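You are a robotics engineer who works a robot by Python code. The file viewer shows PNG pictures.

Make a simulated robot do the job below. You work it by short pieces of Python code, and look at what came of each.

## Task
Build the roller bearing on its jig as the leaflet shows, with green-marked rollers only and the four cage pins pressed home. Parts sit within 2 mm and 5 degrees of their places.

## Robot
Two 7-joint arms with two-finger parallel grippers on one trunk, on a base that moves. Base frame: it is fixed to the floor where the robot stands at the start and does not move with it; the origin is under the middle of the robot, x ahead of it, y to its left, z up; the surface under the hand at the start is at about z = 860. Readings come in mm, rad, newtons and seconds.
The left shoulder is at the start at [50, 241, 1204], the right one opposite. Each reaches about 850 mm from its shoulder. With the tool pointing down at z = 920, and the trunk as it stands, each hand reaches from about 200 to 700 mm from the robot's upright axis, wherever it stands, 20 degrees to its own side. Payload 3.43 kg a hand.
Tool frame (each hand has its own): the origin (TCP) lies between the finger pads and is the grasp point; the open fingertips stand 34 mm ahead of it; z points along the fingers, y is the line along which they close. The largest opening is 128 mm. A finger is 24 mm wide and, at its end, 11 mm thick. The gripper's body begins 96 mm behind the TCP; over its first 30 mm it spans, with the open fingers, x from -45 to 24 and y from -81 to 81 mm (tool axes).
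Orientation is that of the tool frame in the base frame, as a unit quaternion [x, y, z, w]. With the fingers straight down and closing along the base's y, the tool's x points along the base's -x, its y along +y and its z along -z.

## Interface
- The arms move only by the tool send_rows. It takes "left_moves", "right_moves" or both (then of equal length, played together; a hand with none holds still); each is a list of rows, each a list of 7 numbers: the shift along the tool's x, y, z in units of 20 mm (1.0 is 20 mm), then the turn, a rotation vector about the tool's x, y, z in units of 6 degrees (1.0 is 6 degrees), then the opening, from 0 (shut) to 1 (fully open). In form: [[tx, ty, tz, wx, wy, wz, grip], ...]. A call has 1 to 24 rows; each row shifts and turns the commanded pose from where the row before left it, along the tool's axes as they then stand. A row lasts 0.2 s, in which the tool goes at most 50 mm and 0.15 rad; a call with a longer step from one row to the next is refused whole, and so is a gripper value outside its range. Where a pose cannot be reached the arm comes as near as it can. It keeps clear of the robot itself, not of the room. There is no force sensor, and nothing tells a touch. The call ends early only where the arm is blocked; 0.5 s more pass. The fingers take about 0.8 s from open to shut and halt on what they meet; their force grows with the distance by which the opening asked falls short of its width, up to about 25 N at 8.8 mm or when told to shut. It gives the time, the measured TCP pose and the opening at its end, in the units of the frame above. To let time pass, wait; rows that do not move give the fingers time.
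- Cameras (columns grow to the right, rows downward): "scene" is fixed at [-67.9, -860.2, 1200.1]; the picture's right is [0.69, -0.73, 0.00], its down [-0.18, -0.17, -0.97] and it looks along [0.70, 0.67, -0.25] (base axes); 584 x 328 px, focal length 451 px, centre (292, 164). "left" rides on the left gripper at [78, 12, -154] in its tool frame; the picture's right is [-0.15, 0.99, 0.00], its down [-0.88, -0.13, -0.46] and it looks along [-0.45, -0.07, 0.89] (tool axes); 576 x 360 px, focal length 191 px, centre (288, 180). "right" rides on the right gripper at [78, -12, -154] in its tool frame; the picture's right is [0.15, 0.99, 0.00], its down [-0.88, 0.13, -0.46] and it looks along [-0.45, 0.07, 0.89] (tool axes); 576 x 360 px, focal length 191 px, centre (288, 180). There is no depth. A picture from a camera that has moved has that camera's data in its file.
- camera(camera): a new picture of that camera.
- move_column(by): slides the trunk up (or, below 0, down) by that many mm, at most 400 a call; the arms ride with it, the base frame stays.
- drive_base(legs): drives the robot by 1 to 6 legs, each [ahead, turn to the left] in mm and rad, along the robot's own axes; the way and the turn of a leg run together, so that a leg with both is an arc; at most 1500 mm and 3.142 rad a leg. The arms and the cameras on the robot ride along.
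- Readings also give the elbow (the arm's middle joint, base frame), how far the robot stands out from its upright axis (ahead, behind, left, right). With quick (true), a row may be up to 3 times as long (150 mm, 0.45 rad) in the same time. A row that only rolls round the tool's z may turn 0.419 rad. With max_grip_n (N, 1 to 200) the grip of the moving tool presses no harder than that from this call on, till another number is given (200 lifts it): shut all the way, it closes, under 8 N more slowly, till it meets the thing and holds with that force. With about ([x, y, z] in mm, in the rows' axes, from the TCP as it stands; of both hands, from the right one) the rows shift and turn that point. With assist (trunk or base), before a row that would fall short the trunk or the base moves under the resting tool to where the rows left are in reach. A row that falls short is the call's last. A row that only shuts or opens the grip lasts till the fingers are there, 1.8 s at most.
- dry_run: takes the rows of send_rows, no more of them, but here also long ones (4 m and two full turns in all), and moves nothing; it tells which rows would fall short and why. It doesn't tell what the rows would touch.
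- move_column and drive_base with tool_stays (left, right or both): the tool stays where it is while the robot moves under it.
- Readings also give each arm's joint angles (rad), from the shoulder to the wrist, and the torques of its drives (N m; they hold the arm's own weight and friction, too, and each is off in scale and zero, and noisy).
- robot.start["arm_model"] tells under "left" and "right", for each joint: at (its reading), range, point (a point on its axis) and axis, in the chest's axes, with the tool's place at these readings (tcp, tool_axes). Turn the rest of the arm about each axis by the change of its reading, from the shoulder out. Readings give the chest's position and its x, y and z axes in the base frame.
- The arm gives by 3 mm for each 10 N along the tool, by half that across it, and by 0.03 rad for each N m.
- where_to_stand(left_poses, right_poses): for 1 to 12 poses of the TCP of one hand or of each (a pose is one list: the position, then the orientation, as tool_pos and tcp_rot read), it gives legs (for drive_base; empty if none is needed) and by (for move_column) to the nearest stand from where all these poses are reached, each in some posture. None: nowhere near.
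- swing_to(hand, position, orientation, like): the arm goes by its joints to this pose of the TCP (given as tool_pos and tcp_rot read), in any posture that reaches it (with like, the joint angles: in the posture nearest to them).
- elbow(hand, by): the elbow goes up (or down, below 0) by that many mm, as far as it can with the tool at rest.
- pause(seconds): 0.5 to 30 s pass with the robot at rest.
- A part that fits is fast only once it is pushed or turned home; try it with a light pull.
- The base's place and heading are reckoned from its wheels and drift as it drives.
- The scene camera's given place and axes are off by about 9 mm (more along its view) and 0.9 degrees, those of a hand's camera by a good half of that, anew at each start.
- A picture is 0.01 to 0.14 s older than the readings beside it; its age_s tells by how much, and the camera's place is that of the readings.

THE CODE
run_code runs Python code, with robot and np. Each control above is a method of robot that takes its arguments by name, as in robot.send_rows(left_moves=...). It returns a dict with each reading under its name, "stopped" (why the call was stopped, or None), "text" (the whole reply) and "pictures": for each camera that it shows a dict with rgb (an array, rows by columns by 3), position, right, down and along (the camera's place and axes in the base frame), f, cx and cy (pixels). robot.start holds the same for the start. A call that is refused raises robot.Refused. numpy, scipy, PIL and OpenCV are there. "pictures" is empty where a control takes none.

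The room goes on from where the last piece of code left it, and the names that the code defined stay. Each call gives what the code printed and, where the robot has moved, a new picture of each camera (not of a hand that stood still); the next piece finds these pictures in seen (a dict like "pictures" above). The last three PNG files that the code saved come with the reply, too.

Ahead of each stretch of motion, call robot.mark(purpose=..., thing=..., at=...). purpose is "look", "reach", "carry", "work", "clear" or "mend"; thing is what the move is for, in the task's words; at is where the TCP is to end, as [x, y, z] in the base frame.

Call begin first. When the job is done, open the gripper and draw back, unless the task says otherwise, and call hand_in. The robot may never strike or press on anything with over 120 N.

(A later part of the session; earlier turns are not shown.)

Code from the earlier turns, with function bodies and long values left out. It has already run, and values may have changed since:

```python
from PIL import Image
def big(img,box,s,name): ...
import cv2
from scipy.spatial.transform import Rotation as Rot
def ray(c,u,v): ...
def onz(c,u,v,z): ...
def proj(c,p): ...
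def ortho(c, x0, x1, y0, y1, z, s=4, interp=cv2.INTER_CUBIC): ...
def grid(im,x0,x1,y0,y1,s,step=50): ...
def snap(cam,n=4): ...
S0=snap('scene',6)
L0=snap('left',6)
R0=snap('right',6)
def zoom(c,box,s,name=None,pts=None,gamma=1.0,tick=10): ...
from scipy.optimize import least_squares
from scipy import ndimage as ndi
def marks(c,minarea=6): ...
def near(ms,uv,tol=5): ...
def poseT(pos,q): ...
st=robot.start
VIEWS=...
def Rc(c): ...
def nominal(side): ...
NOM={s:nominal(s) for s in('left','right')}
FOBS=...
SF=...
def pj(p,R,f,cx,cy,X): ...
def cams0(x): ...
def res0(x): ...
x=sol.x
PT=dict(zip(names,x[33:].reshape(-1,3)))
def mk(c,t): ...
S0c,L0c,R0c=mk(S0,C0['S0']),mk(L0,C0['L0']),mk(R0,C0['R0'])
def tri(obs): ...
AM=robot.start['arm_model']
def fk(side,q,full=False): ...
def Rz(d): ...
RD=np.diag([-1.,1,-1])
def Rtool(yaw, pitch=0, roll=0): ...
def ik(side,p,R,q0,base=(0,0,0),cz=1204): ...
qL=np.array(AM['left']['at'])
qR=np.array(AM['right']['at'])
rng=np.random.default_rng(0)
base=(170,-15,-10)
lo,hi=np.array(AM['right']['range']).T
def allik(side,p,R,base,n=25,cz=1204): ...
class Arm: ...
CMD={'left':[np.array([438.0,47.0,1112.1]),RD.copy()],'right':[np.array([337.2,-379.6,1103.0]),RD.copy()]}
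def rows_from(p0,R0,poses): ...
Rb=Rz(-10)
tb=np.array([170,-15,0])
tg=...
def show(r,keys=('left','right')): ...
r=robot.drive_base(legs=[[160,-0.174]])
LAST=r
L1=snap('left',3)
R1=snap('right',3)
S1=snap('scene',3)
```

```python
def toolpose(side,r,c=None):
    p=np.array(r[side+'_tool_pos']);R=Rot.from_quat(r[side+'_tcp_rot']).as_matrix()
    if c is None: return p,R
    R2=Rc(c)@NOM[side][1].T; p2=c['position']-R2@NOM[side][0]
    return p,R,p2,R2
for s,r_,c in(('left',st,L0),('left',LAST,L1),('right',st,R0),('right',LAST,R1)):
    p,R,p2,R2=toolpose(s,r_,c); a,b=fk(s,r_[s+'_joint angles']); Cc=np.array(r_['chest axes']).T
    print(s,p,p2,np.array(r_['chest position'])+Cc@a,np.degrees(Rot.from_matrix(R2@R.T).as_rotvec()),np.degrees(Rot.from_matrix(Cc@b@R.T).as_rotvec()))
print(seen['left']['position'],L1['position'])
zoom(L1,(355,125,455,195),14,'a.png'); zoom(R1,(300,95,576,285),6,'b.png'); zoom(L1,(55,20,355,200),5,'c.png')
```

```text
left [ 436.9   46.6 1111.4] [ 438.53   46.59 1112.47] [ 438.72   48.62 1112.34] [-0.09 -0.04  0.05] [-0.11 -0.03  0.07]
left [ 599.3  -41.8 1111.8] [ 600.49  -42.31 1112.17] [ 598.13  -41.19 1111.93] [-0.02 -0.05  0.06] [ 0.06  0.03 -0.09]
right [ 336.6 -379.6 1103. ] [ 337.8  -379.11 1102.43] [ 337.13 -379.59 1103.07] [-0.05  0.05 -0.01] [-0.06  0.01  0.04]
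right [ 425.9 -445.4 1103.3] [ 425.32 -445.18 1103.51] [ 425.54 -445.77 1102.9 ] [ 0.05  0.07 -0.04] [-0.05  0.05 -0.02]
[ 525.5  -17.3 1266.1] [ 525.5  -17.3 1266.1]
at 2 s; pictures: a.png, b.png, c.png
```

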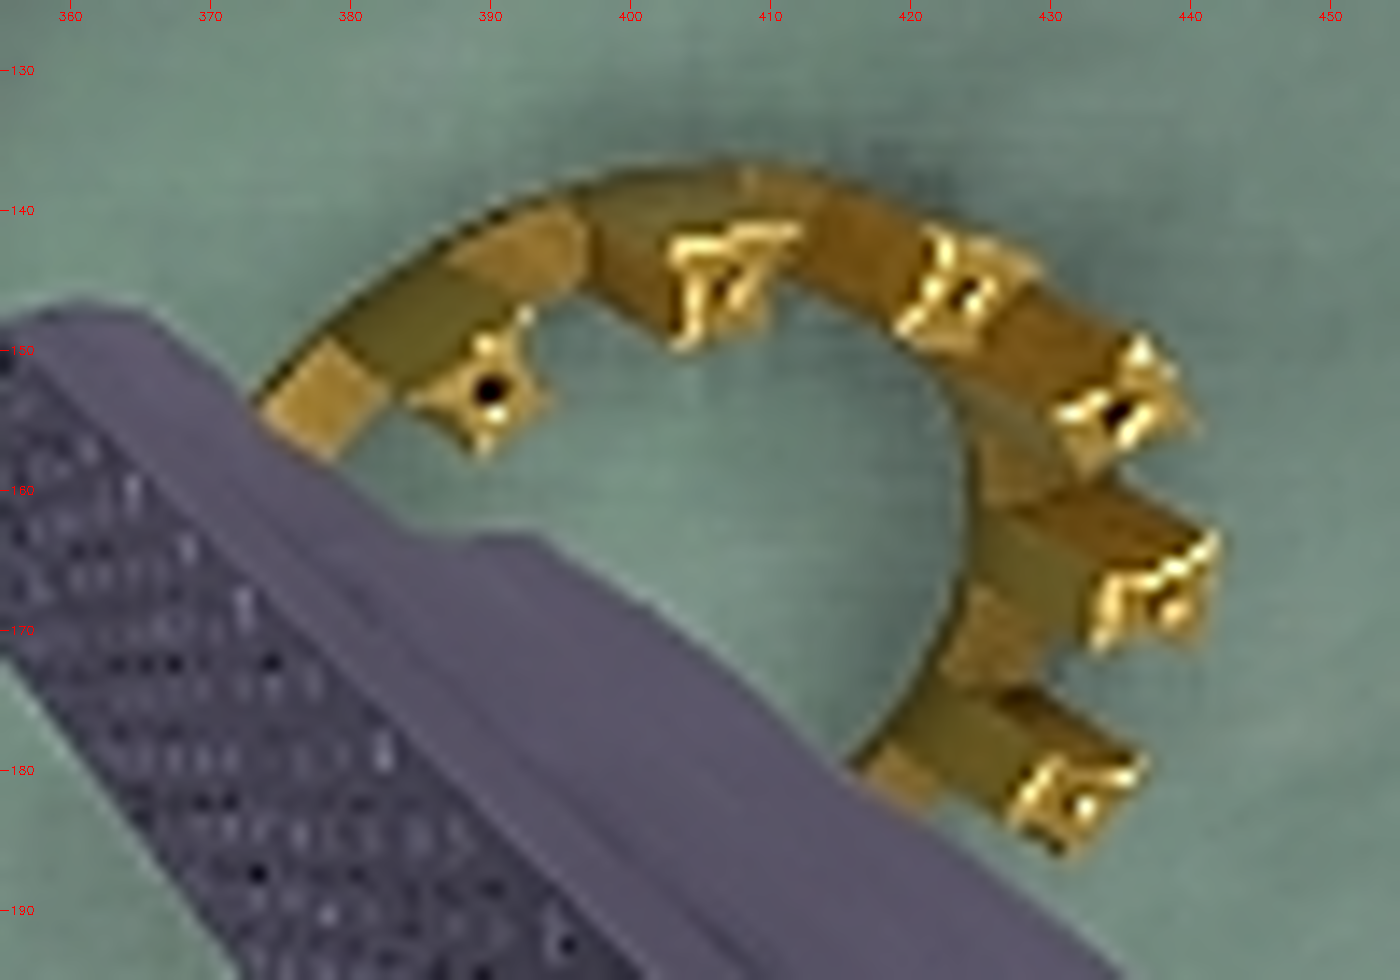

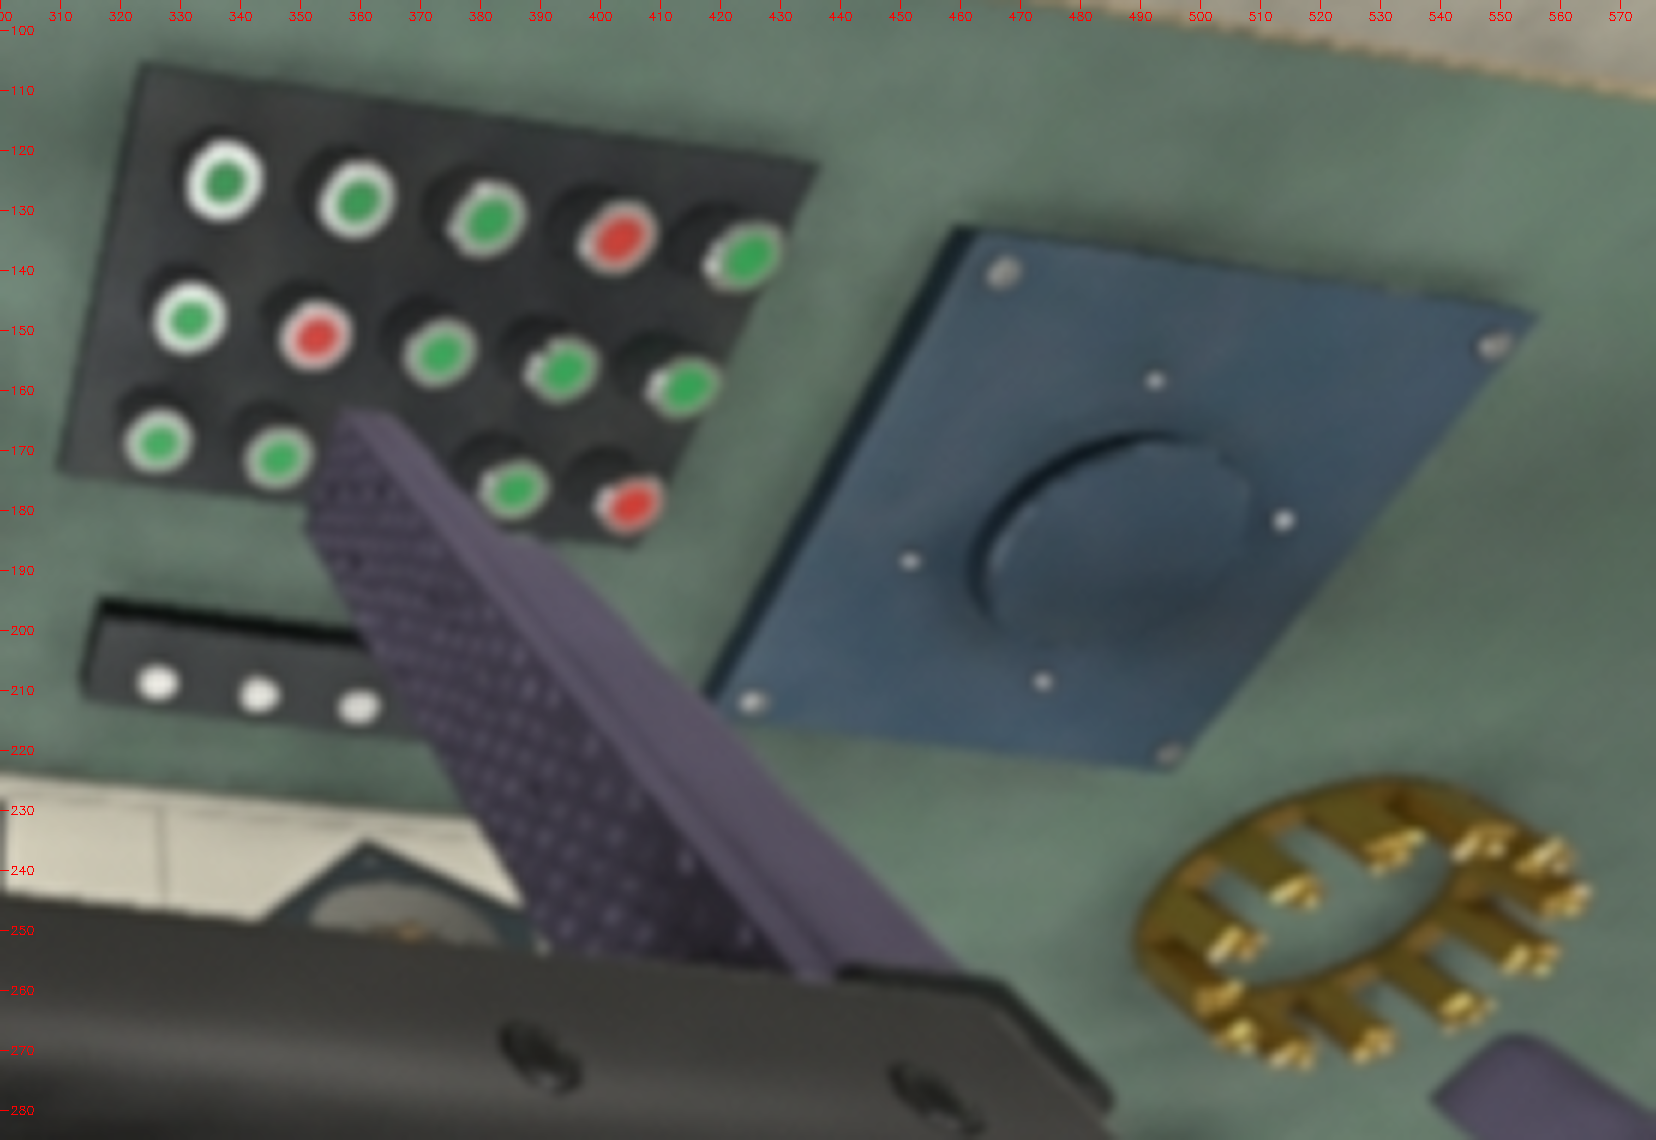

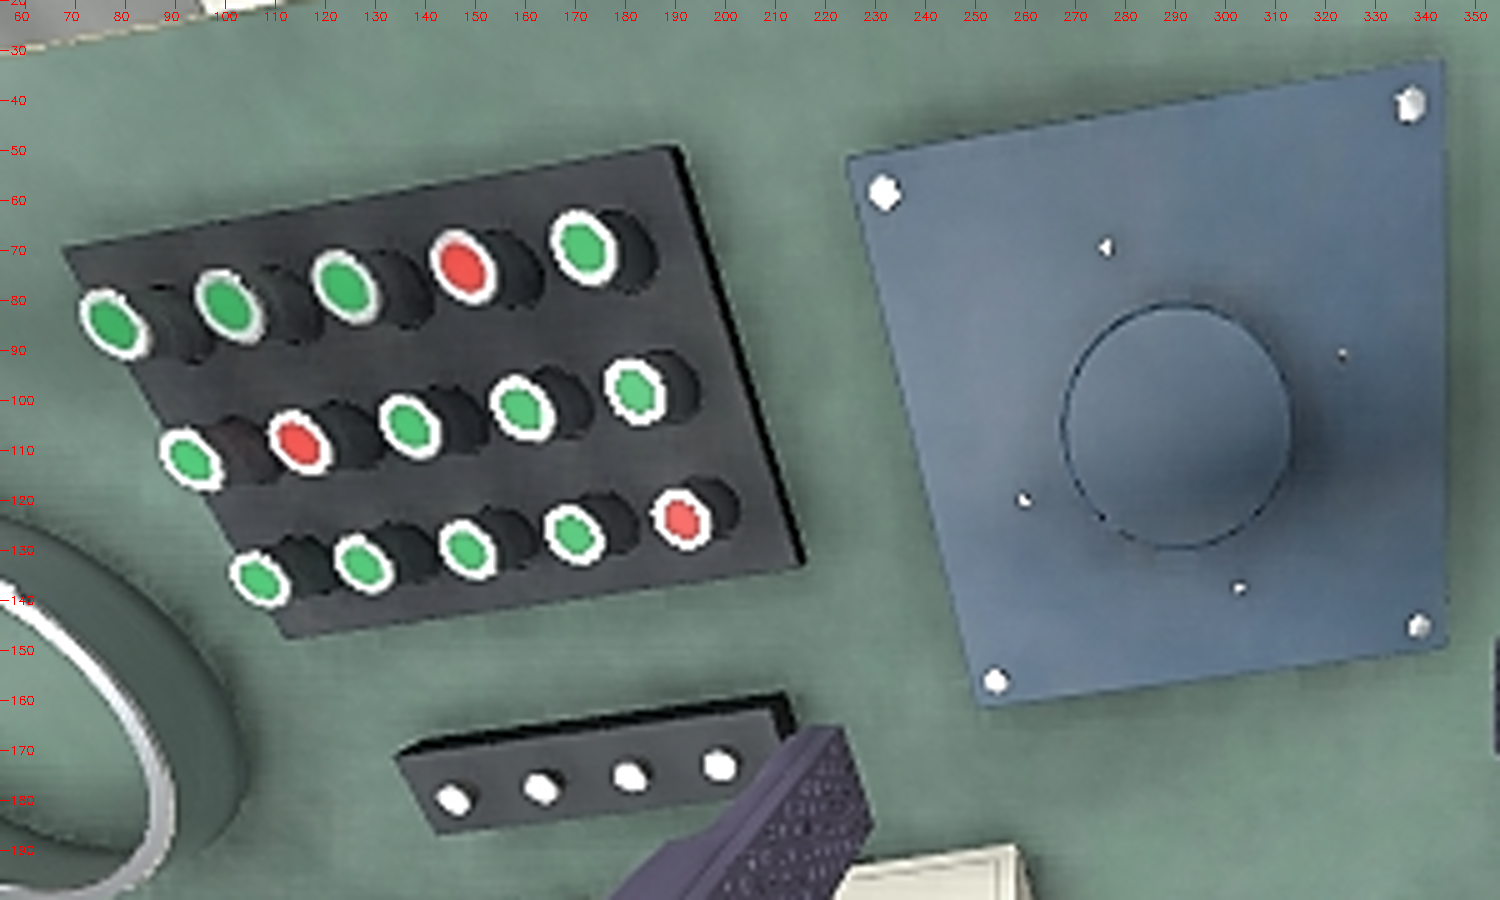

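```python
src=r'''
import scipy.sparse as sp
def avgpose(side,r,c):
    p,R,p2,R2=toolpose(side,r,c)
    Rm=Rot.from_matrix([R,R2]).mean(weights=[1,1.3]).as_matrix()
    p2=c['position']-Rm@NOM[side][0]
    return (p+p2)/2,Rm
def rv(v): return Rot.from_rotvec(v).as_matrix()
def mount(side,d): return NOM[side][0]+NOM[side][1]@d[:3],NOM[side][1]@rv(d[3:6])
def viewcam(name,G,e=None):
    V=VIEWS[name]; s=V['cam']
    if s=='scene':
        d=G['cam_scene']; R=Rc(S0); return (S0['position']+R@d[:3],R@rv(d[3:6]),450.6*(1+d[6]),292,164)
    p,R=viewtool(name,G,e); d=G['cam_'+s]; mp,mR=mount(s,d)
    return (p+R@mp,R@mR,191.2*(1+d[6]),288,180)
def viewtool(name,G,e=None):
    V=VIEWS[name]; p,R=V['tool']
    if e is None: e=G.get('e_'+name,np.zeros(6))
    p=p+e[:3]; R=rv(e[3:])@R
    if V.get('stand',1)!=1:
        o=G['stand%d'%V['stand']]; Q=Rz(np.degrees(o[2])); p=Q@p+[o[0],o[1],0]; R=Q@R
    return p,R
def camdict(name,G=None):
    t=viewcam(name,G or GG); d=mk(VIEWS[name]['pic'],t); d['f']=t[2]; return d
def circ(c,r,z,a): 
    a=np.radians(np.asarray(a,float)); return np.stack([c[0]+r*np.cos(a),c[1]+r*np.sin(a),z+0*a],-1)
def feat(G,key,t=None):
    k=key[0]
    if k=='pt': return G['p_'+key[1]][None]
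    if k=='rol': return np.r_[G['r%d%d'%key[1:]],G['rz']][None]
    if k=='pin': return np.r_[G['pin%d'%key[1]],G['pinz']][None]
    J=G['jig']; 
    if k=='bolt': return circ(J,G['bolt'][0],G['bolt'][1],[J[2]+45+90*key[1]])
    if k=='stud': return circ(J,G['stud'][0],G['stud'][1],[J[2]+G['stud'][2]+90*key[1]])
    if k=='jedge':
        Q=Rz(J[2]+90*key[1]); t=np.asarray(t); return np.stack([J[3]+0*t,J[3]*t,0*t],-1)@Q.T+[J[0],J[1],J[4] if key[2]==1 else G['tz'][0]]
    if k=='boss': return circ(J,G['boss'][0],G['boss'][1],t)
    return FEAT[k](G,key,t)
FEAT=globals().get('FEAT',{})
def obsres(o,G,cache):
    vn=o['view']
    if vn not in cache: cache[vn]=viewcam(vn,G)
    if o['key'][0]=='fing':
        _,tv,t=o['key']; p,R=viewtool(tv,G); f=G['fing']
        X=(p+R@np.array([t[0]+np.sign(t[0])*f[0],t[1]+np.sign(t[1])*f[1],t[2]+f[2]]))[None]
    else: X=feat(G,o['key'],o.get('t'))
    d=pj(*cache[vn],X)-o['uv']
    if o.get('n') is not None: return (d*o['n']).sum(1)/o['s']
    return d.ravel()/o['s']
def solve(free,obs,G,prior,verbose=True,loss='soft_l1'):
    free=list(free); sizes=[len(G[k]) for k in free]; off=np.r_[0,np.cumsum(sizes)]
    def un(x):
        H=dict(G)
        for k,a,b in zip(free,off[:-1],off[1:]): H[k]=x[a:b]
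        return H
    def pri(H): return np.concatenate([np.zeros(0)]+[(H[k]-prior[k][0])/prior[k][1] for k in free if k in prior])
    def f(x):
        H=un(x); c={}; return np.concatenate([obsres(o,H,c) for o in obs]+[pri(H)])
    x0=np.concatenate([np.asarray(G[k],float) for k in free])
    class Rec(dict):
        def __getitem__(s,k): s.u.add(k); return dict.__getitem__(s,k)
        def get(s,k,d=None): s.u.add(k); return dict.get(s,k,d)
    dep=[];ln=[]
    for o in obs:
        H=Rec(G);H.u=set(); ln.append(len(obsres(o,H,{}))); dep.append(H.u)
    ro=np.r_[0,np.cumsum(ln)].astype(int)
    def jac(x):
        r0=f(x); J=np.zeros((len(r0),len(x)))
        for k,a,b in zip(free,off[:-1],off[1:]):
            ids=[i for i,d in enumerate(dep) if k in d]
            for j in range(a,b):
                h=1e-5; y=x.copy(); y[j]+=h; H=un(y); c={}
                for i in ids: J[ro[i]:ro[i+1],j]=(obsres(obs[i],H,c)-r0[ro[i]:ro[i+1]])/h
                J[ro[-1]:,j]=(pri(H)-r0[ro[-1]:])/h
        return J
    x=x0
    for it in range(8):
        r=f(x); J=jac(x); w=np.ones(len(r)); w[:ro[-1]]=1/(1+(r[:ro[-1]]/2)**2) if it>0 else 1/np.sqrt(1+r[:ro[-1]]**2)
        A=J.T@(J*w[:,None]); dx=-np.linalg.solve(A+1e-9*np.diag(np.diag(A))+1e-9*np.eye(len(x)),J.T@(w*r)); x=x+dx
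        if it>1 and np.abs(J@dx).max()<0.03: break
    H=un(x); r=f(x); sd=np.sqrt(np.diag(np.linalg.inv(A+1e-9*np.eye(len(x)))))
    SD={k:sd[a:b] for k,a,b in zip(free,off[:-1],off[1:])}
    if verbose:
        by={}
        for i,o in enumerate(obs): by.setdefault((o['view'],o['key'][0]),[]).extend(r[ro[i]:ro[i+1]]*o['s'])
        print('rms px',{k[0]+':'+k[1]:(round(float(np.sqrt(np.mean(np.square(v)))),2),len(v)) for k,v in by.items()})
    return H,SD
def samp(img,uv):
    uv=np.asarray(uv,float); sh=uv.shape[:-1]; q=uv.reshape(-1,2)-0.5
    if img.ndim==2: return ndi.map_coordinates(img,[q[:,1],q[:,0]],order=1,mode='nearest').reshape(sh)
    return np.stack([samp(img[...,i],uv) for i in range(img.shape[2])],-1)
def handmask(V):
    if 'mask' in V: return V['mask']
    f=cv2.GaussianBlur(V['pic']['f32'],(0,0),0.8); R_,G_,B_=f[...,0],f[...,1],f[...,2]
    m=(B_>G_+4)&(R_>G_-1)&(B_>R_-2)&(G_<150)
    m=ndi.binary_opening(m,iterations=2); lab,n=ndi.label(m)
    m=np.isin(lab,[i for i in range(1,n+1) if (lab==i).sum()>150]); m=ndi.binary_fill_holes(ndi.binary_closing(m,iterations=3))
    yy,xx=np.mgrid[:f.shape[0],:f.shape[1]]
    if V['cam']=='left': m|=yy>252-(xx-300)*0.088-3
    if V['cam']=='right': m|=yy>243+(xx-300)*0.088-3
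    m|=(xx<2)|(yy<2)|(xx>f.shape[1]-3)|(yy>f.shape[0]-3)
    V['mask']=ndi.binary_dilation(m,iterations=2); return V['mask']
def inmask(V,uv):
    m=handmask(V); uv=np.asarray(uv).reshape(-1,2); u=np.clip(uv[:,0].astype(int),0,m.shape[1]-1); v=np.clip(uv[:,1].astype(int),0,m.shape[0]-1); return m[v,u]
def findedge(vn,G,key,t,chan,pol,rng_=2.5,minstep=8,s=0.35,dt=1e-2,keep=None):
    """chan: function of rgb; pol: sign of the step along n (n = tangent turned), 0 for any"""
    V=VIEWS[vn]; C=viewcam(vn,G); t=np.asarray(t,float); X=feat(G,key,t)
    uv=pj(*C,X); tg=pj(*C,feat(G,key,t+dt))-uv; tg/=np.linalg.norm(tg,axis=1)[:,None]; n=np.stack([-tg[:,1],tg[:,0]],1)
    ok=~inmask(V,uv)&(((X-C[0])@C[1])[:,2]>20)
    if keep is not None: ok&=keep(X,uv)
    img=chan(V['pic']['f32']); d=np.arange(-rng_-1,rng_+1.01,0.1)
    pr=np.mean([samp(img,uv[:,None]+n[:,None]*d[None,:,None]+tg[:,None]*k) for k in(-1,0,1)],0)
    g=ndi.gaussian_filter1d(pr,6,axis=1,order=1,mode='nearest')*10
    g=g*pol if pol else np.abs(g)
    g=g[:,10:-10]; i=g.argmax(1); ok&=(i>0)&(i<g.shape[1]-1)&(g.max(1)>minstep/2.5)
    if ok.sum()==0: return []
    return [dict(view=vn,key=key,t=t[ok],uv=(uv+n*d[10:-10][i][:,None])[ok],n=n[ok],s=s)]
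def blob(vn,uv,rad,chan=lambda f:f.mean(-1),sign=1,mincon=25):
    V=VIEWS[vn]; img=chan(V['pic']['f32'])*sign; uv=np.array(uv,float)
    for it in range(4):
        if inmask(V,uv+np.array([[0,0],[rad*.6,0],[-rad*.6,0],[0,rad*.6],[0,-rad*.6]])).any(): return None
        g=np.mgrid[-rad-2:rad+2.01:0.25,-rad-2:rad+2.01:0.25].transpose(1,2,0); d=np.hypot(g[...,0],g[...,1]); v=samp(img,uv+g)
        bg=np.median(v[(d>rad)&(d<rad+1.5)]); hi=np.percentile(v[d<rad],95)
        if hi-bg<mincon: return None
        w=np.clip(((v-bg)/(hi-bg)-0.2)/0.35,0,1)*(d<rad); uv=uv+(g*w[...,None]).sum((0,1))/w.sum()
    return uv
def ptobs(vn,key,uv,s): return dict(view=vn,key=key,uv=np.array([uv],float),s=s)
chBG=lambda f:f[...,2]-f[...,1]
chY=lambda f:f.mean(-1)
def jigobs(vn,G,tol=3,studs=True,keep=None):
    V=VIEWS[vn]; C=viewcam(vn,G); out=[]; J=G['jig']
    for i in range(4):
        nrm=Rz(J[2]+90*i)[:,0]; t=np.linspace(-.9,.9,19)
        front=(C[0]-feat(G,('jedge',i,1),[0])[0])@nrm>0
        if not front: out+=findedge(vn,G,('jedge',i,1),t,chBG,-1,tol,12,keep=keep)
        else:
            gap=np.linalg.norm(pj(*C,feat(G,('jedge',i,1),[0]))-pj(*C,feat(G,('jedge',i,0),[0])))
            ang=abs((C[0]-feat(G,('jedge',i,1),[0])[0])@nrm)/(C[0][2]-J[4])
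            if gap>3.0 and ang>0.3:
                out+=findedge(vn,G,('jedge',i,1),t,chY,-1,tol,12,s=0.5,keep=keep); out+=findedge(vn,G,('jedge',i,0),t,chY,1,tol,12,s=0.5,keep=keep)
        for k,rmm,s in (('bolt',6,0.4),('stud',3.5,0.6))[:2 if studs else 1]:
            X=feat(G,(k,i)); uv=pj(*C,X)[0]; sc=C[2]/((X[0]-C[0])@C[1][:,2])
            if sc<0 or (keep is not None and not keep(X,uv[None])[0]): continue
            q=blob(vn,uv,rmm*sc*1.15+1.5)
            if q is not None and np.linalg.norm(q-uv)<tol+1: out.append(ptobs(vn,(k,i),q,s))
    return out
def trayobs(vn,G,tol=3,which=None):
    V=VIEWS[vn]; C=viewcam(vn,G); out=[]; ms=marks(V['pic'])
    for i in range(3):
        for j in range(5):
            if which is not None and (i,j) not in which: continue
            X=feat(G,('rol',i,j)); uv=pj(*C,X)[0]; sc=C[2]/((X[0]-C[0])@C[1][:,2])
            if sc<0 or inmask(V,uv+6*sc*np.array([[0,0],[1,0],[-1,0],[0,1],[0,-1]])).any(): continue
            q=near(ms,uv,tol) if ms else None
            if q: out.append(ptobs(vn,('rol',i,j),q,0.2))
    return out
def pinobs(vn,G,tol=3,which=range(4)):
    C=viewcam(vn,G); out=[]
    for i in which:
        X=feat(G,('pin',i)); uv=pj(*C,X)[0]; sc=C[2]/((X[0]-C[0])@C[1][:,2])
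        if sc<0: continue
        q=blob(vn,uv,7*sc*1.15+1.5)
        if q is not None and np.linalg.norm(q-uv)<tol: out.append(ptobs(vn,('pin',i),q,0.3 if VIEWS[vn]['cam']!='scene' else 0.8))
    return out
def addview(name,cam,r=None,n=3,pic=None,stand=1):
    c=pic or snap(cam,n); r=r or LAST
    VIEWS[name]=dict(cam=cam,pic=c,stand=stand,read=r)
    if cam!='scene':
        VIEWS[name]['tool']=avgpose(cam,r,c); GG['e_'+name]=np.zeros(6); PRI['e_'+name]=(np.zeros(6),np.array([.5,.5,.5,.001,.001,.001]))
    return name
'''
open('lib1.py','w').write(src); exec(src)
GG={};PRI={}
for s,d in (('left',x[0:6]),('right',x[6:12]),('scene',x[12:18])):
    GG['cam_'+s]=np.r_[d,0]; PRI['cam_'+s]=(np.zeros(7),np.array([4,4,9,.009,.009,.009,.01])*(np.array([1.8]*6+[1]) if s=='scene' else 1))
GG['fing']=np.zeros(3);PRI['fing']=(np.zeros(3),np.array([.5,1.5,1.]))
GG['stand0']=np.zeros(3);PRI['stand0']=(np.zeros(3),np.array([5,5,.02]))
GG['jig']=np.array([561.6,-28.3,-10.1,98.8,874.6]);GG['tz']=np.array([862.6]);GG['bolt']=np.array([123.7,877.1]);GG['stud']=np.array([63.6,879.4,15.4]);GG['boss']=np.array([42.5,884.])
for i in range(3):
    for j in range(5): GG[f'r{i}{j}']=PT[f'r{i}{j}'][:2].copy()
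GG['rz']=np.array([895.6]);GG['pinz']=np.array([889.7])
for i in range(4): GG[f'pin{i}']=PT['p0'][:2]+i*(PT['p1']-PT['p0'])[:2]
addview('L0','left',st,pic=L0,stand=0);addview('R0','right',st,pic=R0,stand=0);addview('L1','left',pic=L1);addview('R1','right',pic=R1);addview('S1','scene',pic=S1);addview('S0','scene',pic=S0)
FO=[ptobs(vn,('fing',vn,t),uv,0.3) for vn,t,uv in FOBS]+[ptobs('S0',('fing',vn,t),uv,0.4) for vn,t,uv in SF]
STATIC=['jig','tz','bolt','stud','rz','pinz']+[f'r{i}{j}' for i in range(3) for j in range(5)]+[f'pin{i}' for i in range(4)]
CALK=['cam_left','cam_right','cam_scene','fing','stand0']
BAV=['L0','R0','L1','R1','S1']
for tol in (3,1.5):
    VO={vn:jigobs(vn,GG,tol)+trayobs(vn,GG,tol+1)+pinobs(vn,GG,tol+1) for vn in BAV}
    GG,SD=solve(CALK+STATIC+['e_'+v for v in BAV if v[0]!='S'],FO+sum(VO.values(),[]),GG,PRI)
for k in SD:
    if k[0]!='r' or k in('rz','r00'): print(k,np.round(GG[k],4).tolist(),np.round(SD[k],4).tolist())
```

```text
rms px {'L0:fing': (0.26, 8), 'R0:fing': (0.2, 6), 'S0:fing': (0.26, 12), 'L0:jedge': (0.14, 48), 'L0:bolt': (1.02, 8), 'L0:stud': (0.39, 8), 'L0:rol': (0.04, 30), 'L0:pin': (0.06, 4), 'R0:jedge': (0.46, 59), 'R0:rol': (0.06, 26), 'L1:jedge': (0.09, 76), 'L1:bolt': (0.16, 8), 'L1:stud': (0.15, 6), 'L1:rol': (0.05, 30), 'L1:pin': (0.04, 8), 'R1:jedge': (0.19, 70), 'R1:stud': (0.37, 8), 'R1:bolt': (0.22, 4), 'R1:rol': (0.04, 28), 'R1:pin': (0.05, 6), 'S1:jedge': (0.52, 114), 'S1:bolt': (0.96, 4), 'S1:stud': (0.27, 6), 'S1:rol': (0.07, 30), 'S1:pin': (2.21, 4)}
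rms px {'L0:fing': (0.26, 8), 'R0:fing': (0.2, 6), 'S0:fing': (0.26, 12), 'L0:jedge': (0.14, 47), 'L0:bolt': (0.83, 8), 'L0:stud': (0.39, 8), 'L0:rol': (0.04, 30), 'L0:pin': (0.06, 4), 'R0:jedge': (0.37, 59), 'R0:rol': (0.06, 26), 'L1:jedge': (0.09, 76), 'L1:bolt': (0.18, 8), 'L1:stud': (0.16, 6), 'L1:rol': (0.05, 30), 'L1:pin': (0.03, 8), 'R1:jedge': (0.21, 71), 'R1:stud': (0.36, 8), 'R1:bolt': (0.22, 4), 'R1:rol': (0.04, 28), 'R1:pin': (0.02, 6), 'S1:jedge': (0.3, 114), 'S1:bolt': (0.63, 6), 'S1:stud': (0.27, 6), 'S1:rol': (0.07, 30)}
cam_left [-2.1142, -3.1323, 8.3767, -0.0023, 0.0049, -0.0095, 0.004] [0.4237, 0.5963, 1.6896, 0.0018, 0.0018, 0.0012, 0.0041]
cam_right [-1.1152, -1.5619, 3.0546, -0.0042, -0.0174, 0.0021, 0.0042] [0.4577, 0.6905, 1.9277, 0.0023, 0.002, 0.0015, 0.0058]
cam_scene [5.4302, 5.8209, 21.9947, -0.0029, 0.008, -0.012, 0.0034] [1.5354, 1.2594, 5.517, 0.0011, 0.0019, 0.0012, 0.0063]
fing [-0.0778, 1.0565, -0.388] [0.1394, 0.2979, 0.9702]
stand0 [1.3165, -0.4785, 0.0006] [0.6874, 0.917, 0.0013]
jig [565.6559, -28.0202, -9.8344, 99.7782, 873.345] [0.6439, 0.5744, 0.1058, 0.1955, 1.1815]
tz [861.7333] [1.1939]
bolt [124.6016, 876.5073] [0.341, 1.2322]
stud [64.082, 877.4884, 15.4607] [0.3915, 1.2726, 0.3377]
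rz [894.6799] [1.1518]
pinz [889.1128] [1.2519]
r00 [422.6168, -361.4536] [0.6683, 0.4963]
pin0 [612.8529, -370.081] [0.7739, 0.7482]
pin1 [619.5512, -330.7936] [0.7651, 0.7053]
pin2 [626.2625, -291.553] [0.7967, 0.705]
pin3 [633.1361, -252.3052] [0.899, 0.8886]
e_L0 [0.3827, 0.2432, -0.0213, 0.0003, -0.0003, 0.0003] [0.4415, 0.4455, 0.3755, 0.0009, 0.0009, 0.0009]
e_R0 [-0.3695, -0.248, 0.1981, 0.0003, 0.0003, 0.0002] [0.4417, 0.4452, 0.3964, 0.0008, 0.0009, 0.0009]
e_L1 [-0.3674, -0.155, -0.0635, -0.0002, 0.0003, -0.0001] [0.4419, 0.4475, 0.3762, 0.0009, 0.0009, 0.0009]
e_R1 [0.3267, 0.1698, -0.0809, -0.0006, -0.0003, -0.0004] [0.441, 0.4473, 0.4283, 0.0008, 0.0009, 0.0009]
at 2 s; pictures: none, as the robot has not moved
```

```python
cL0,cL1,cR1,cS1=[camdict(v) for v in('L0','L1','R1','S1')]
print(tri([(cL1,(390,152.9)),(cL0,(338.2,231.2))]))
print(tri([(cL1,(434.8,154.3)),(cL0,(372.3,236.8))]))
for z in (893,896,899):
    a=onz(cL1,390,152.9,z);b=onz(cL1,434.8,154.3,z); print(z,a,b,np.linalg.norm(a-b)/np.sqrt(2))
def topview(c,cen,half,z,s=4,circles=(),pts=(),gamma=1):
    b=(cen[0]-half,cen[0]+half,cen[1]-half,cen[1]+half)
    im=ortho(c,*b,z,s)
    if gamma!=1: im=(255*(im/255.)**gamma).astype(np.uint8)
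    im=grid(im,*b,s,20)
    for (cx,cy,r) in circles: cv2.circle(im,(int((b[3]-cy)*s*8),int((b[1]-cx)*s*8)),int(r*s*8),(255,0,255),1,cv2.LINE_AA,3)
    for p in pts: cv2.circle(im,(int((b[3]-p[1])*s*8),int((b[1]-p[0])*s*8)),16,(0,255,255),-1,cv2.LINE_AA,3)
    return im
cen=(762,155)
Image.fromarray(np.vstack([np.hstack([topview(c,cen,100,z,2.6) for c in(cL0,cL1,cR1)]) for z in(861.5,895)])).save('a.png')
```

```text
(array([707.73, 135.29, 891.08]), [array([-0.2, -0.1]), array([0.2, 0.1])])
(array([737.78, 220.47, 891.18]), [array([-0.3, -0.1]), array([0.2, 0.1])])
893 [707.03 134.89 893.  ] [737.03 219.76 893.  ] 63.65047005600479
896 [705.53 133.62 896.  ] [735.28 217.79 896.  ] 63.125881871312714
899 [704.03 132.35 899.  ] [733.53 215.82 899.  ] 62.60129368662072
at 2 s; pictures: a.png
```

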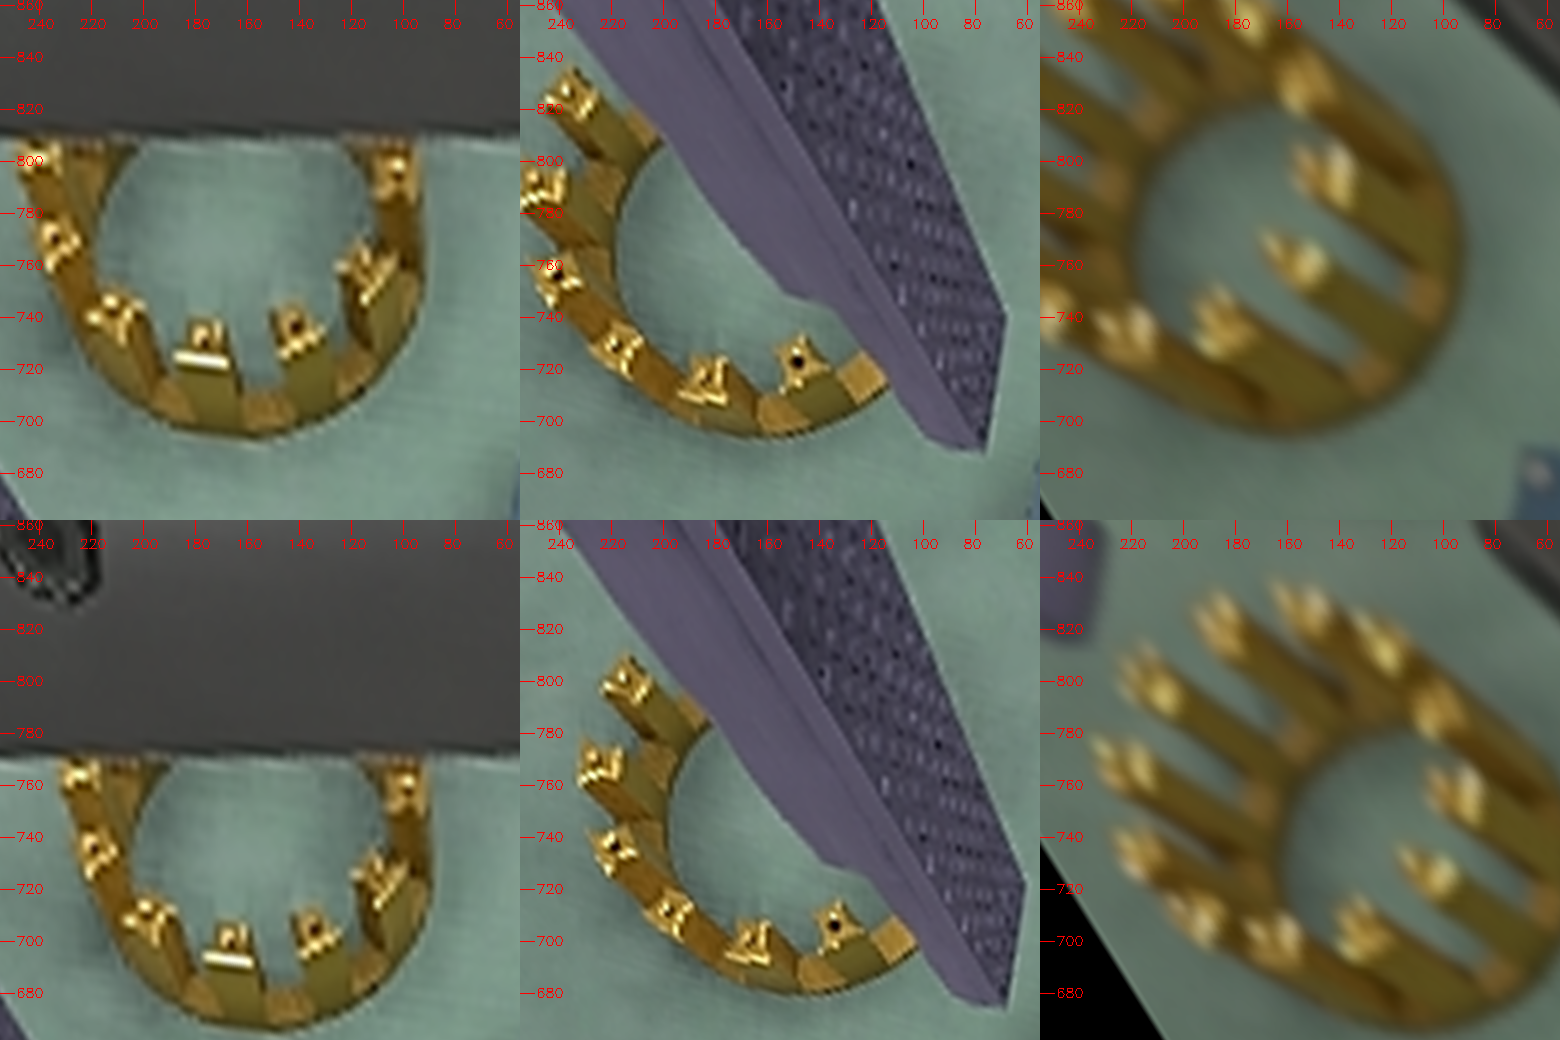

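```python
src=r'''
from scipy.spatial.transform import Slerp
GRIP=globals().get('GRIP',{'left':1.0,'right':1.0})
LOG=globals().get('LOG',[])
def yawof(R): return np.degrees(np.arctan2(-R[0,1],R[1,1]))
def plan(p0,R0,g0,wps,v=40,w=0.13,blend=25,acc=14,vend=None,nmin=1):
    """wps: list of (pos,R or None,opening mm or None). Corner-rounded path, eased at both ends."""
    Ps=[np.array(p0,float)];Rs=[R0];gs=[g0]
    for p,R,g in wps:
        Ps.append(np.array(p,float));Rs.append(Rs[-1] if R is None else R);gs.append(gs[-1] if g is None else g/128.)
    L=[max(np.linalg.norm(Ps[i+1]-Ps[i]),np.linalg.norm(Rot.from_matrix(Rs[i].T@Rs[i+1]).as_rotvec())/w*v,1e-3) for i in range(len(wps))]
    S=np.r_[0,np.cumsum(L)];Ps=np.array(Ps);sl=Slerp(S,Rot.from_matrix(Rs))
    def pos(s):
        for i in range(1,len(S)-1):
            b=min(blend,L[i-1]*.5,L[i]*.5)
            if abs(s-S[i])<b:
                u=(s-S[i]+b)/(2*b);A=Ps[i]+(Ps[i-1]-Ps[i])*b/L[i-1];B=Ps[i]+(Ps[i+1]-Ps[i])*b/L[i]
                return (1-u)**2*A+2*u*(1-u)*Ps[i]+u*u*B
        return np.array([np.interp(s,S,Ps[:,k]) for k in range(3)])
    ve=acc if vend is None else vend
    n=nmin
    while True:
        st_=np.array([min(v,acc*(i+1),ve*(n-i)) for i in range(n)],float)
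        if st_.sum()>=S[-1]-1e-9: break
        n+=1
    ss=np.cumsum(st_)/st_.sum()*S[-1]; ss[-1]=S[-1]
    return [(pos(s),sl(min(s,S[-1])).as_matrix(),float(np.clip(np.interp(s,S,gs),0,1))) for s in ss]
def play(paths,quiet=False,**kw):
    global LAST
    n=max(len(p) for p in paths.values())
    paths={s:list(p)+[p[-1]]*(n-len(p)) for s,p in paths.items()}
    k=-(-n//24); cuts=[round(i*n/k) for i in range(k+1)]
    for a,b in zip(cuts[:-1],cuts[1:]):
        args={s+'_moves':rows_from(*CMD[s],p[a:b]) for s,p in paths.items()}
        r=robot.send_rows(**args,**kw); LAST=r
        for s,p in paths.items():
            CMD[s]=[p[b-1][0].copy(),p[b-1][1].copy()]; GRIP[s]=p[b-1][2]
            LOG.append((s,CMD[s][0].copy(),CMD[s][1].copy(),{k_:v_ for k_,v_ in r.items() if k_ not in('pictures',)}))
        if r['stopped']:
            print('STOPPED',r['text']); raise RuntimeError(r['stopped'])
    if not quiet:
        for s in paths: rep(s)
    return r
def rep(s,r=None):
    r=r or LAST; p,R=toolpose(s,r)
    print(s,'t',r['clock'],'pos',p,'off',p-CMD[s][0],'rot off',np.degrees(Rot.from_matrix(R@CMD[s][1].T).as_rotvec()),'open',r[s+'_opening'],'q',np.array(r[s+'_joint angles']),'chest z',r['chest position'][2])
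def path(s,wps,**kw): return plan(*CMD[s],GRIP[s],wps,**kw)
def go(s,wps,grip_n=None,quiet=False,**kw):
    return play({s:path(s,wps,**kw)},quiet=quiet,**({} if grip_n is None else dict(max_grip_n=grip_n)))
def grip(s,mm,grip_n=None,quiet=False):
    return play({s:[(CMD[s][0],CMD[s][1],mm/128.)]},quiet=quiet,**({} if grip_n is None else dict(max_grip_n=grip_n)))
def dry(s,wps):
    ps=[];p,R,g=CMD[s][0],CMD[s][1],GRIP[s]
    for a,b,c in wps:
        R=R if b is None else b; g=g if c is None else c/128.; ps.append((np.array(a,float),R,g))
    return robot.dry_run(**{s+'_moves':rows_from(*CMD[s],ps)})['text']
def mark(purpose,thing,at): robot.mark(purpose=purpose,thing=thing,at=[round(float(v),1) for v in at])
'''
open('lib2.py','w').write(src); exec(src)
CMD={'left':[np.array([599.3,-42.0,1112.0]),Rtool(-9.8)],'right':[np.array([425.6,-445.4,1103.2]),Rtool(-9.8)]}
cage=np.array([765.1,162.7]);ca=115.6
pg=circ(cage,64,906,[ca])[0];Rg=Rtool(ca-90)
print(pg,dry('left',[(pg+[0,0,55],Rg,40),(pg,None,None),(pg+[0,0,50],None,None),((559,36,950),Rtool(5.6),None),((559,36,918),None,None)]))
mark('reach','cage',pg)
go('left',[(pg+[0,0,85],Rg,42),(pg+[0,0,50],Rg,42)])
addview('L2','left');addview('S2','scene')
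zoom(VIEWS['L2']['pic'],(130,60,370,260),6,'a.png')
```

```text
[737.45 220.42 906.  ] every row is in reach
left t 4.8 pos [737.6 220.4 955.3] off [ 0.15 -0.02 -0.7 ] rot off [-0.22 -0.05 -0.06] open 42.1 q [ 1.84  0.83 -2.03  1.42  1.79 -1.35  1.13] chest z 1203.8
at 5 s; pictures: scene, left, a.png
```

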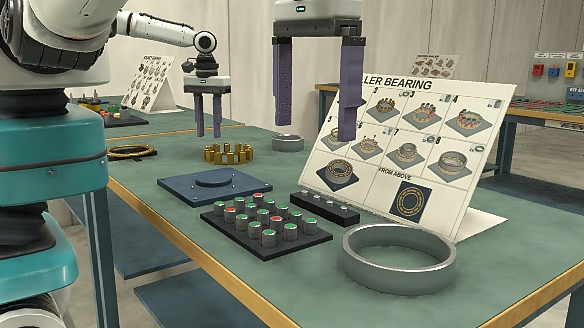

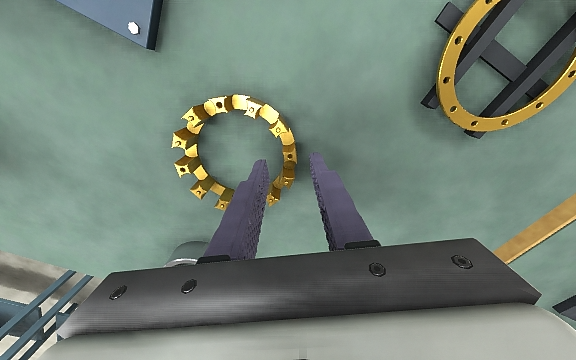

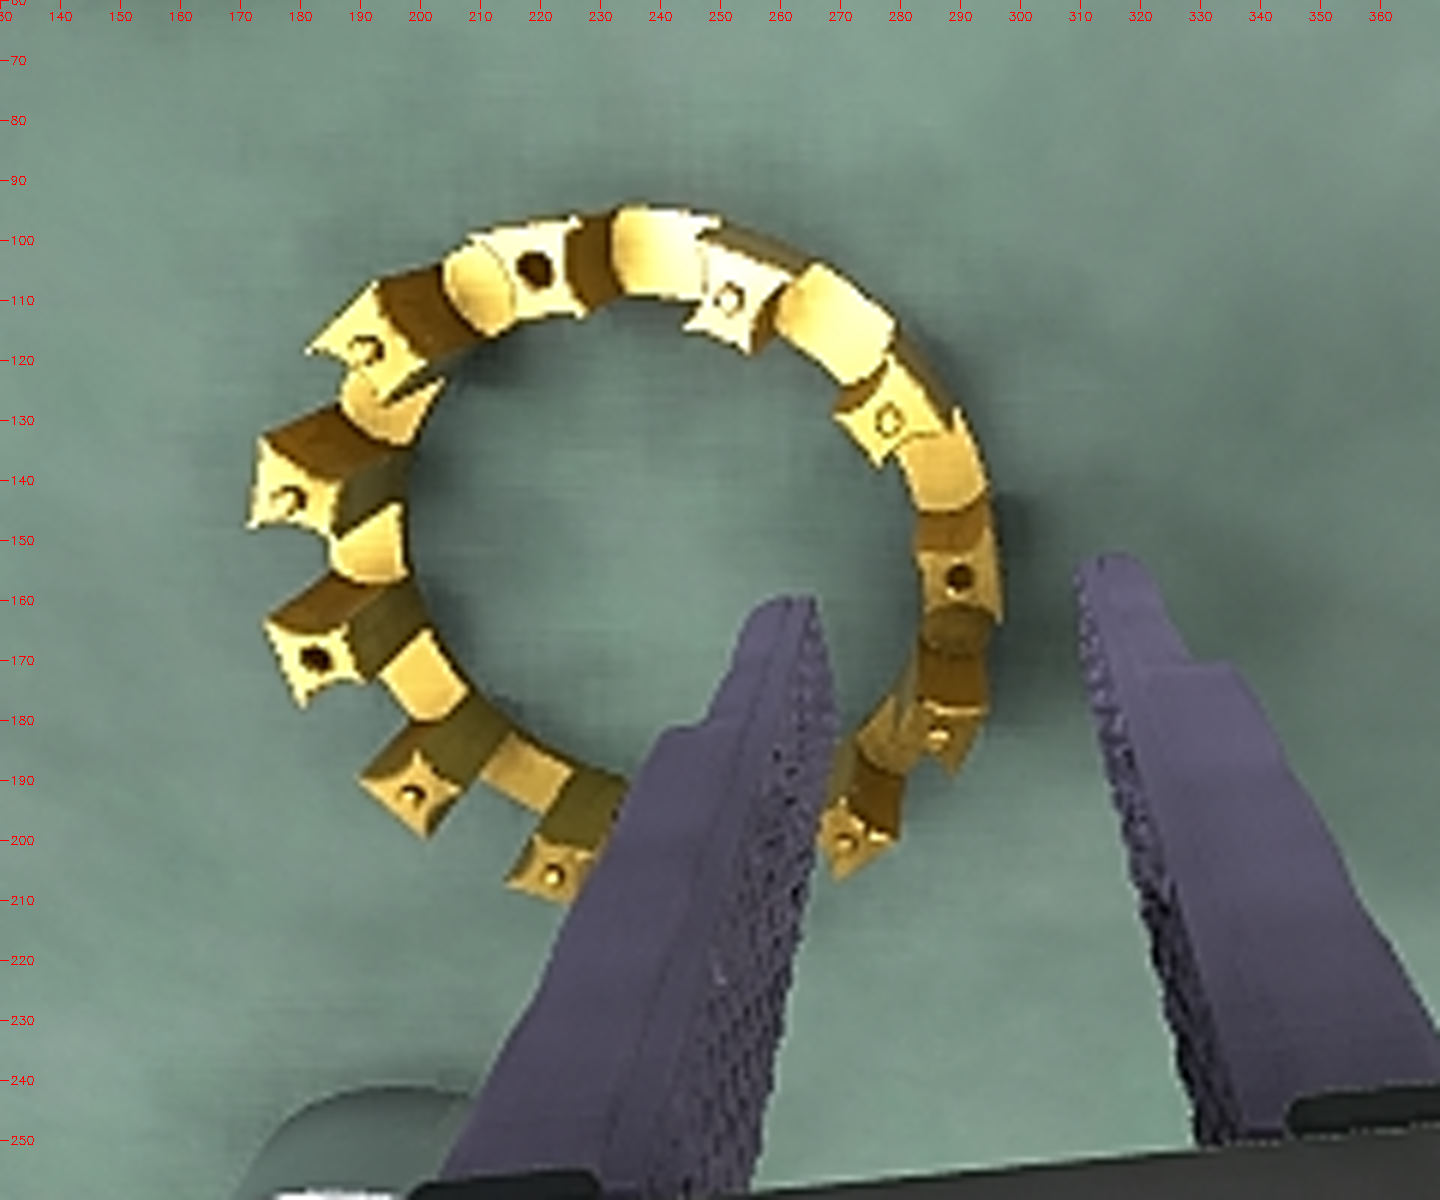

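```python
def body(v):  # x,y,z,yaw deg,tilt rx,ry (deg)
    return np.array(v[:3]),rv(np.radians([v[4],v[5],0]))@Rz(v[3])
def bpt(v,X):
    p,R=body(v); return np.asarray(X)@R.T+p
FEAT['chole']=lambda G,key,t: bpt(G[key[1]],circ((0,0),G['cagedim'][0],G['cagedim'][1],[90*key[2]]))
FEAT['cring']=lambda G,key,t: bpt(G[key[1]],circ((0,0),G['cagedim'][2+key[2]],G['cagedim'][4]*key[3],t))
GG['cage0']=np.array([765.1,162.7,861.7,25.6,0,0]); PRI['cage0']=(GG['cage0'].copy(),np.array([20,20,1,20,.01,.01]))
GG['cagedim']=np.array([64,31,56.5,71.5,4.]); PRI['cagedim']=(GG['cagedim'].copy(),np.array([.5,3,3,3,2]))
def holeobs(vn,G,body_,ids,key='chole',rmm=2.6,tol=3):
    C=viewcam(vn,G); out=[]
    for i in ids:
        X=feat(G,(key,body_,i)); uv=pj(*C,X)[0]; sc=C[2]/((X[0]-C[0])@C[1][:,2])
        q=blob(vn,uv,rmm*sc*1.15+1.0,sign=-1)
        if q is not None and np.linalg.norm(q-uv)<tol: out.append(ptobs(vn,(key,body_,i),q,0.25))
    return out
CO=[ptobs('L2',('chole','cage0',i),blob('L2',uv,4,sign=-1),0.25) for i,uv in((1,(289.8,156.1)),(2,(219,104.7)),(3,(182.6,169.7)))]
print([o['uv'] for o in CO])
CO+=[ptobs('L1',('chole','cage0',2),(390,152.9),0.3),ptobs('L1',('chole','cage0',1),(434.8,154.3),0.4),ptobs('L0',('chole','cage0',2),(338.2,231.2),0.5),ptobs('L0',('chole','cage0',1),(372.3,236.8),0.5)]
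BAV+=['L2']
VO['L2']=jigobs('L2',GG,3)
GG,SD=solve(CALK+STATIC+['e_'+v for v in BAV if v[0]!='S']+['cage0','cagedim'],FO+sum(VO.values(),[])+CO,GG,PRI)
for k in ['cam_left','jig','tz','cage0','cagedim','e_L2']: print(k,np.round(GG[k],4).tolist(),np.round(SD[k],4).tolist())
c=camdict('L2');cg=GG['cage0'];zt=cg[2]+GG['cagedim'][1]
a=topview(c,cg,85,zt,4.5,circles=[(cg[0],cg[1],56.5),(cg[0],cg[1],71.5)],pts=circ(cg,64,0,cg[3]+np.arange(12)*30))
b=topview(c,cg,85,cg[2]+3.5,4.5,circles=[(cg[0],cg[1],56.5),(cg[0],cg[1],71.5)])
Image.fromarray(np.hstack([a,b])).save('a.png')
p,R=viewtool('L2',GG); print(R.T@(feat(GG,('chole','cage0',1))[0]-p), yawof(R))
```

```text
[array([[290.09, 156.31]]), array([[219.26, 105.07]]), array([[182.79, 169.93]])]
rms px {'L0:fing': (0.26, 8), 'R0:fing': (0.17, 6), 'S0:fing': (0.28, 12), 'L0:jedge': (0.14, 47), 'L0:bolt': (0.83, 8), 'L0:stud': (0.39, 8), 'L0:rol': (0.04, 30), 'L0:pin': (0.06, 4), 'R0:jedge': (0.36, 59), 'R0:rol': (0.06, 26), 'L1:jedge': (0.08, 76), 'L1:bolt': (0.18, 8), 'L1:stud': (0.15, 6), 'L1:rol': (0.05, 30), 'L1:pin': (0.03, 8), 'R1:jedge': (0.24, 71), 'R1:stud': (0.37, 8), 'R1:bolt': (0.26, 4), 'R1:rol': (0.04, 28), 'R1:pin': (0.02, 6), 'S1:jedge': (0.3, 114), 'S1:bolt': (0.64, 6), 'S1:stud': (0.27, 6), 'S1:rol': (0.07, 30), 'L2:jedge': (0.41, 14), 'L2:bolt': (0.1, 2), 'L2:chole': (0.06, 6), 'L1:chole': (0.09, 4), 'L0:chole': (0.27, 4)}
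cam_left [-2.3462, -2.8777, 8.896, -0.0012, 0.0059, -0.0104, 0.002] [0.3588, 0.5616, 1.4382, 0.0016, 0.0015, 0.001, 0.0034]
jig [565.1251, -27.7949, -9.7534, 99.7577, 873.5147] [0.4631, 0.3847, 0.0849, 0.1333, 1.096]
tz [861.6558] [1.1075]
cage0 [764.1621, 162.6772, 861.7045, 25.447, -0.0002, -0.0001] [0.6773, 0.5009, 0.9574, 0.1686, 0.01, 0.01]
cagedim [64.0283, 31.0403, 56.5, 71.5, 4.0] [0.3101, 1.4972, 3.0, 3.0, 2.0]
e_L2 [0.2357, -0.1345, -0.0076, -0.0001, 0.0, 0.0004] [0.4354, 0.454, 0.459, 0.001, 0.001, 0.0009]
[ 1.34  1.39 62.23] 25.586679750373786
at 5 s; pictures: a.png
```

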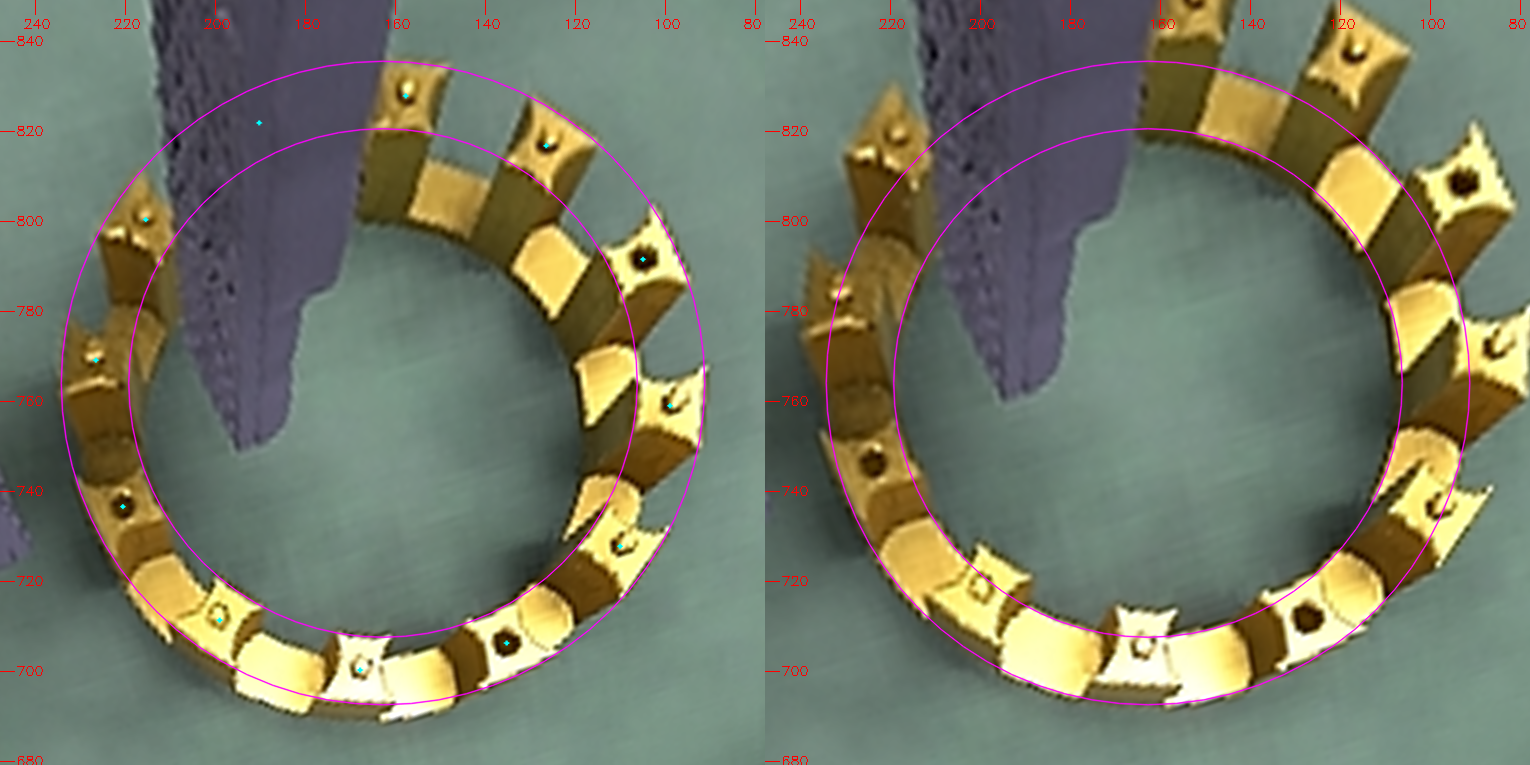

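```python
def rel(s,t): return CMD[s][0]+CMD[s][1]@np.array(t,float)
tau_free=np.array(LAST['left_joint torques'])
tgt=rel('left',[1.3,1.4,49.2])
mark('reach','cage',tgt)
go('left',[(tgt,None,32)],v=25,acc=10)
grip('left',0)
addview('L3','left')
print(LAST['left_joint torques'],tau_free)
zoom(VIEWS['L3']['pic'],(130,60,370,260),6,'a.png')
```

```text
left t 6.4 pos [734.4 224.2 906.6] off [-1.27  3.08 -0.2 ] rot off [-0.22 -0.05  0.17] open 37.0 q [ 1.77  0.83 -2.08  1.42  1.77 -1.23  1.15] chest z 1202.7
left t 7.0 pos [735.2 221.6 905.7] off [-0.47  0.48 -1.1 ] rot off [-0.34 -0.08 -0.06] open 14.8 q [ 1.77  0.83 -2.08  1.42  1.77 -1.24  1.14] chest z 1202.7
[14.31, 0.4, 3.81, -1.76, -0.21, -0.78, 0.11] [15.18 -0.7   5.23 -0.42 -0.03  0.05 -0.03]
at 7 s; pictures: scene, left, a.png
```

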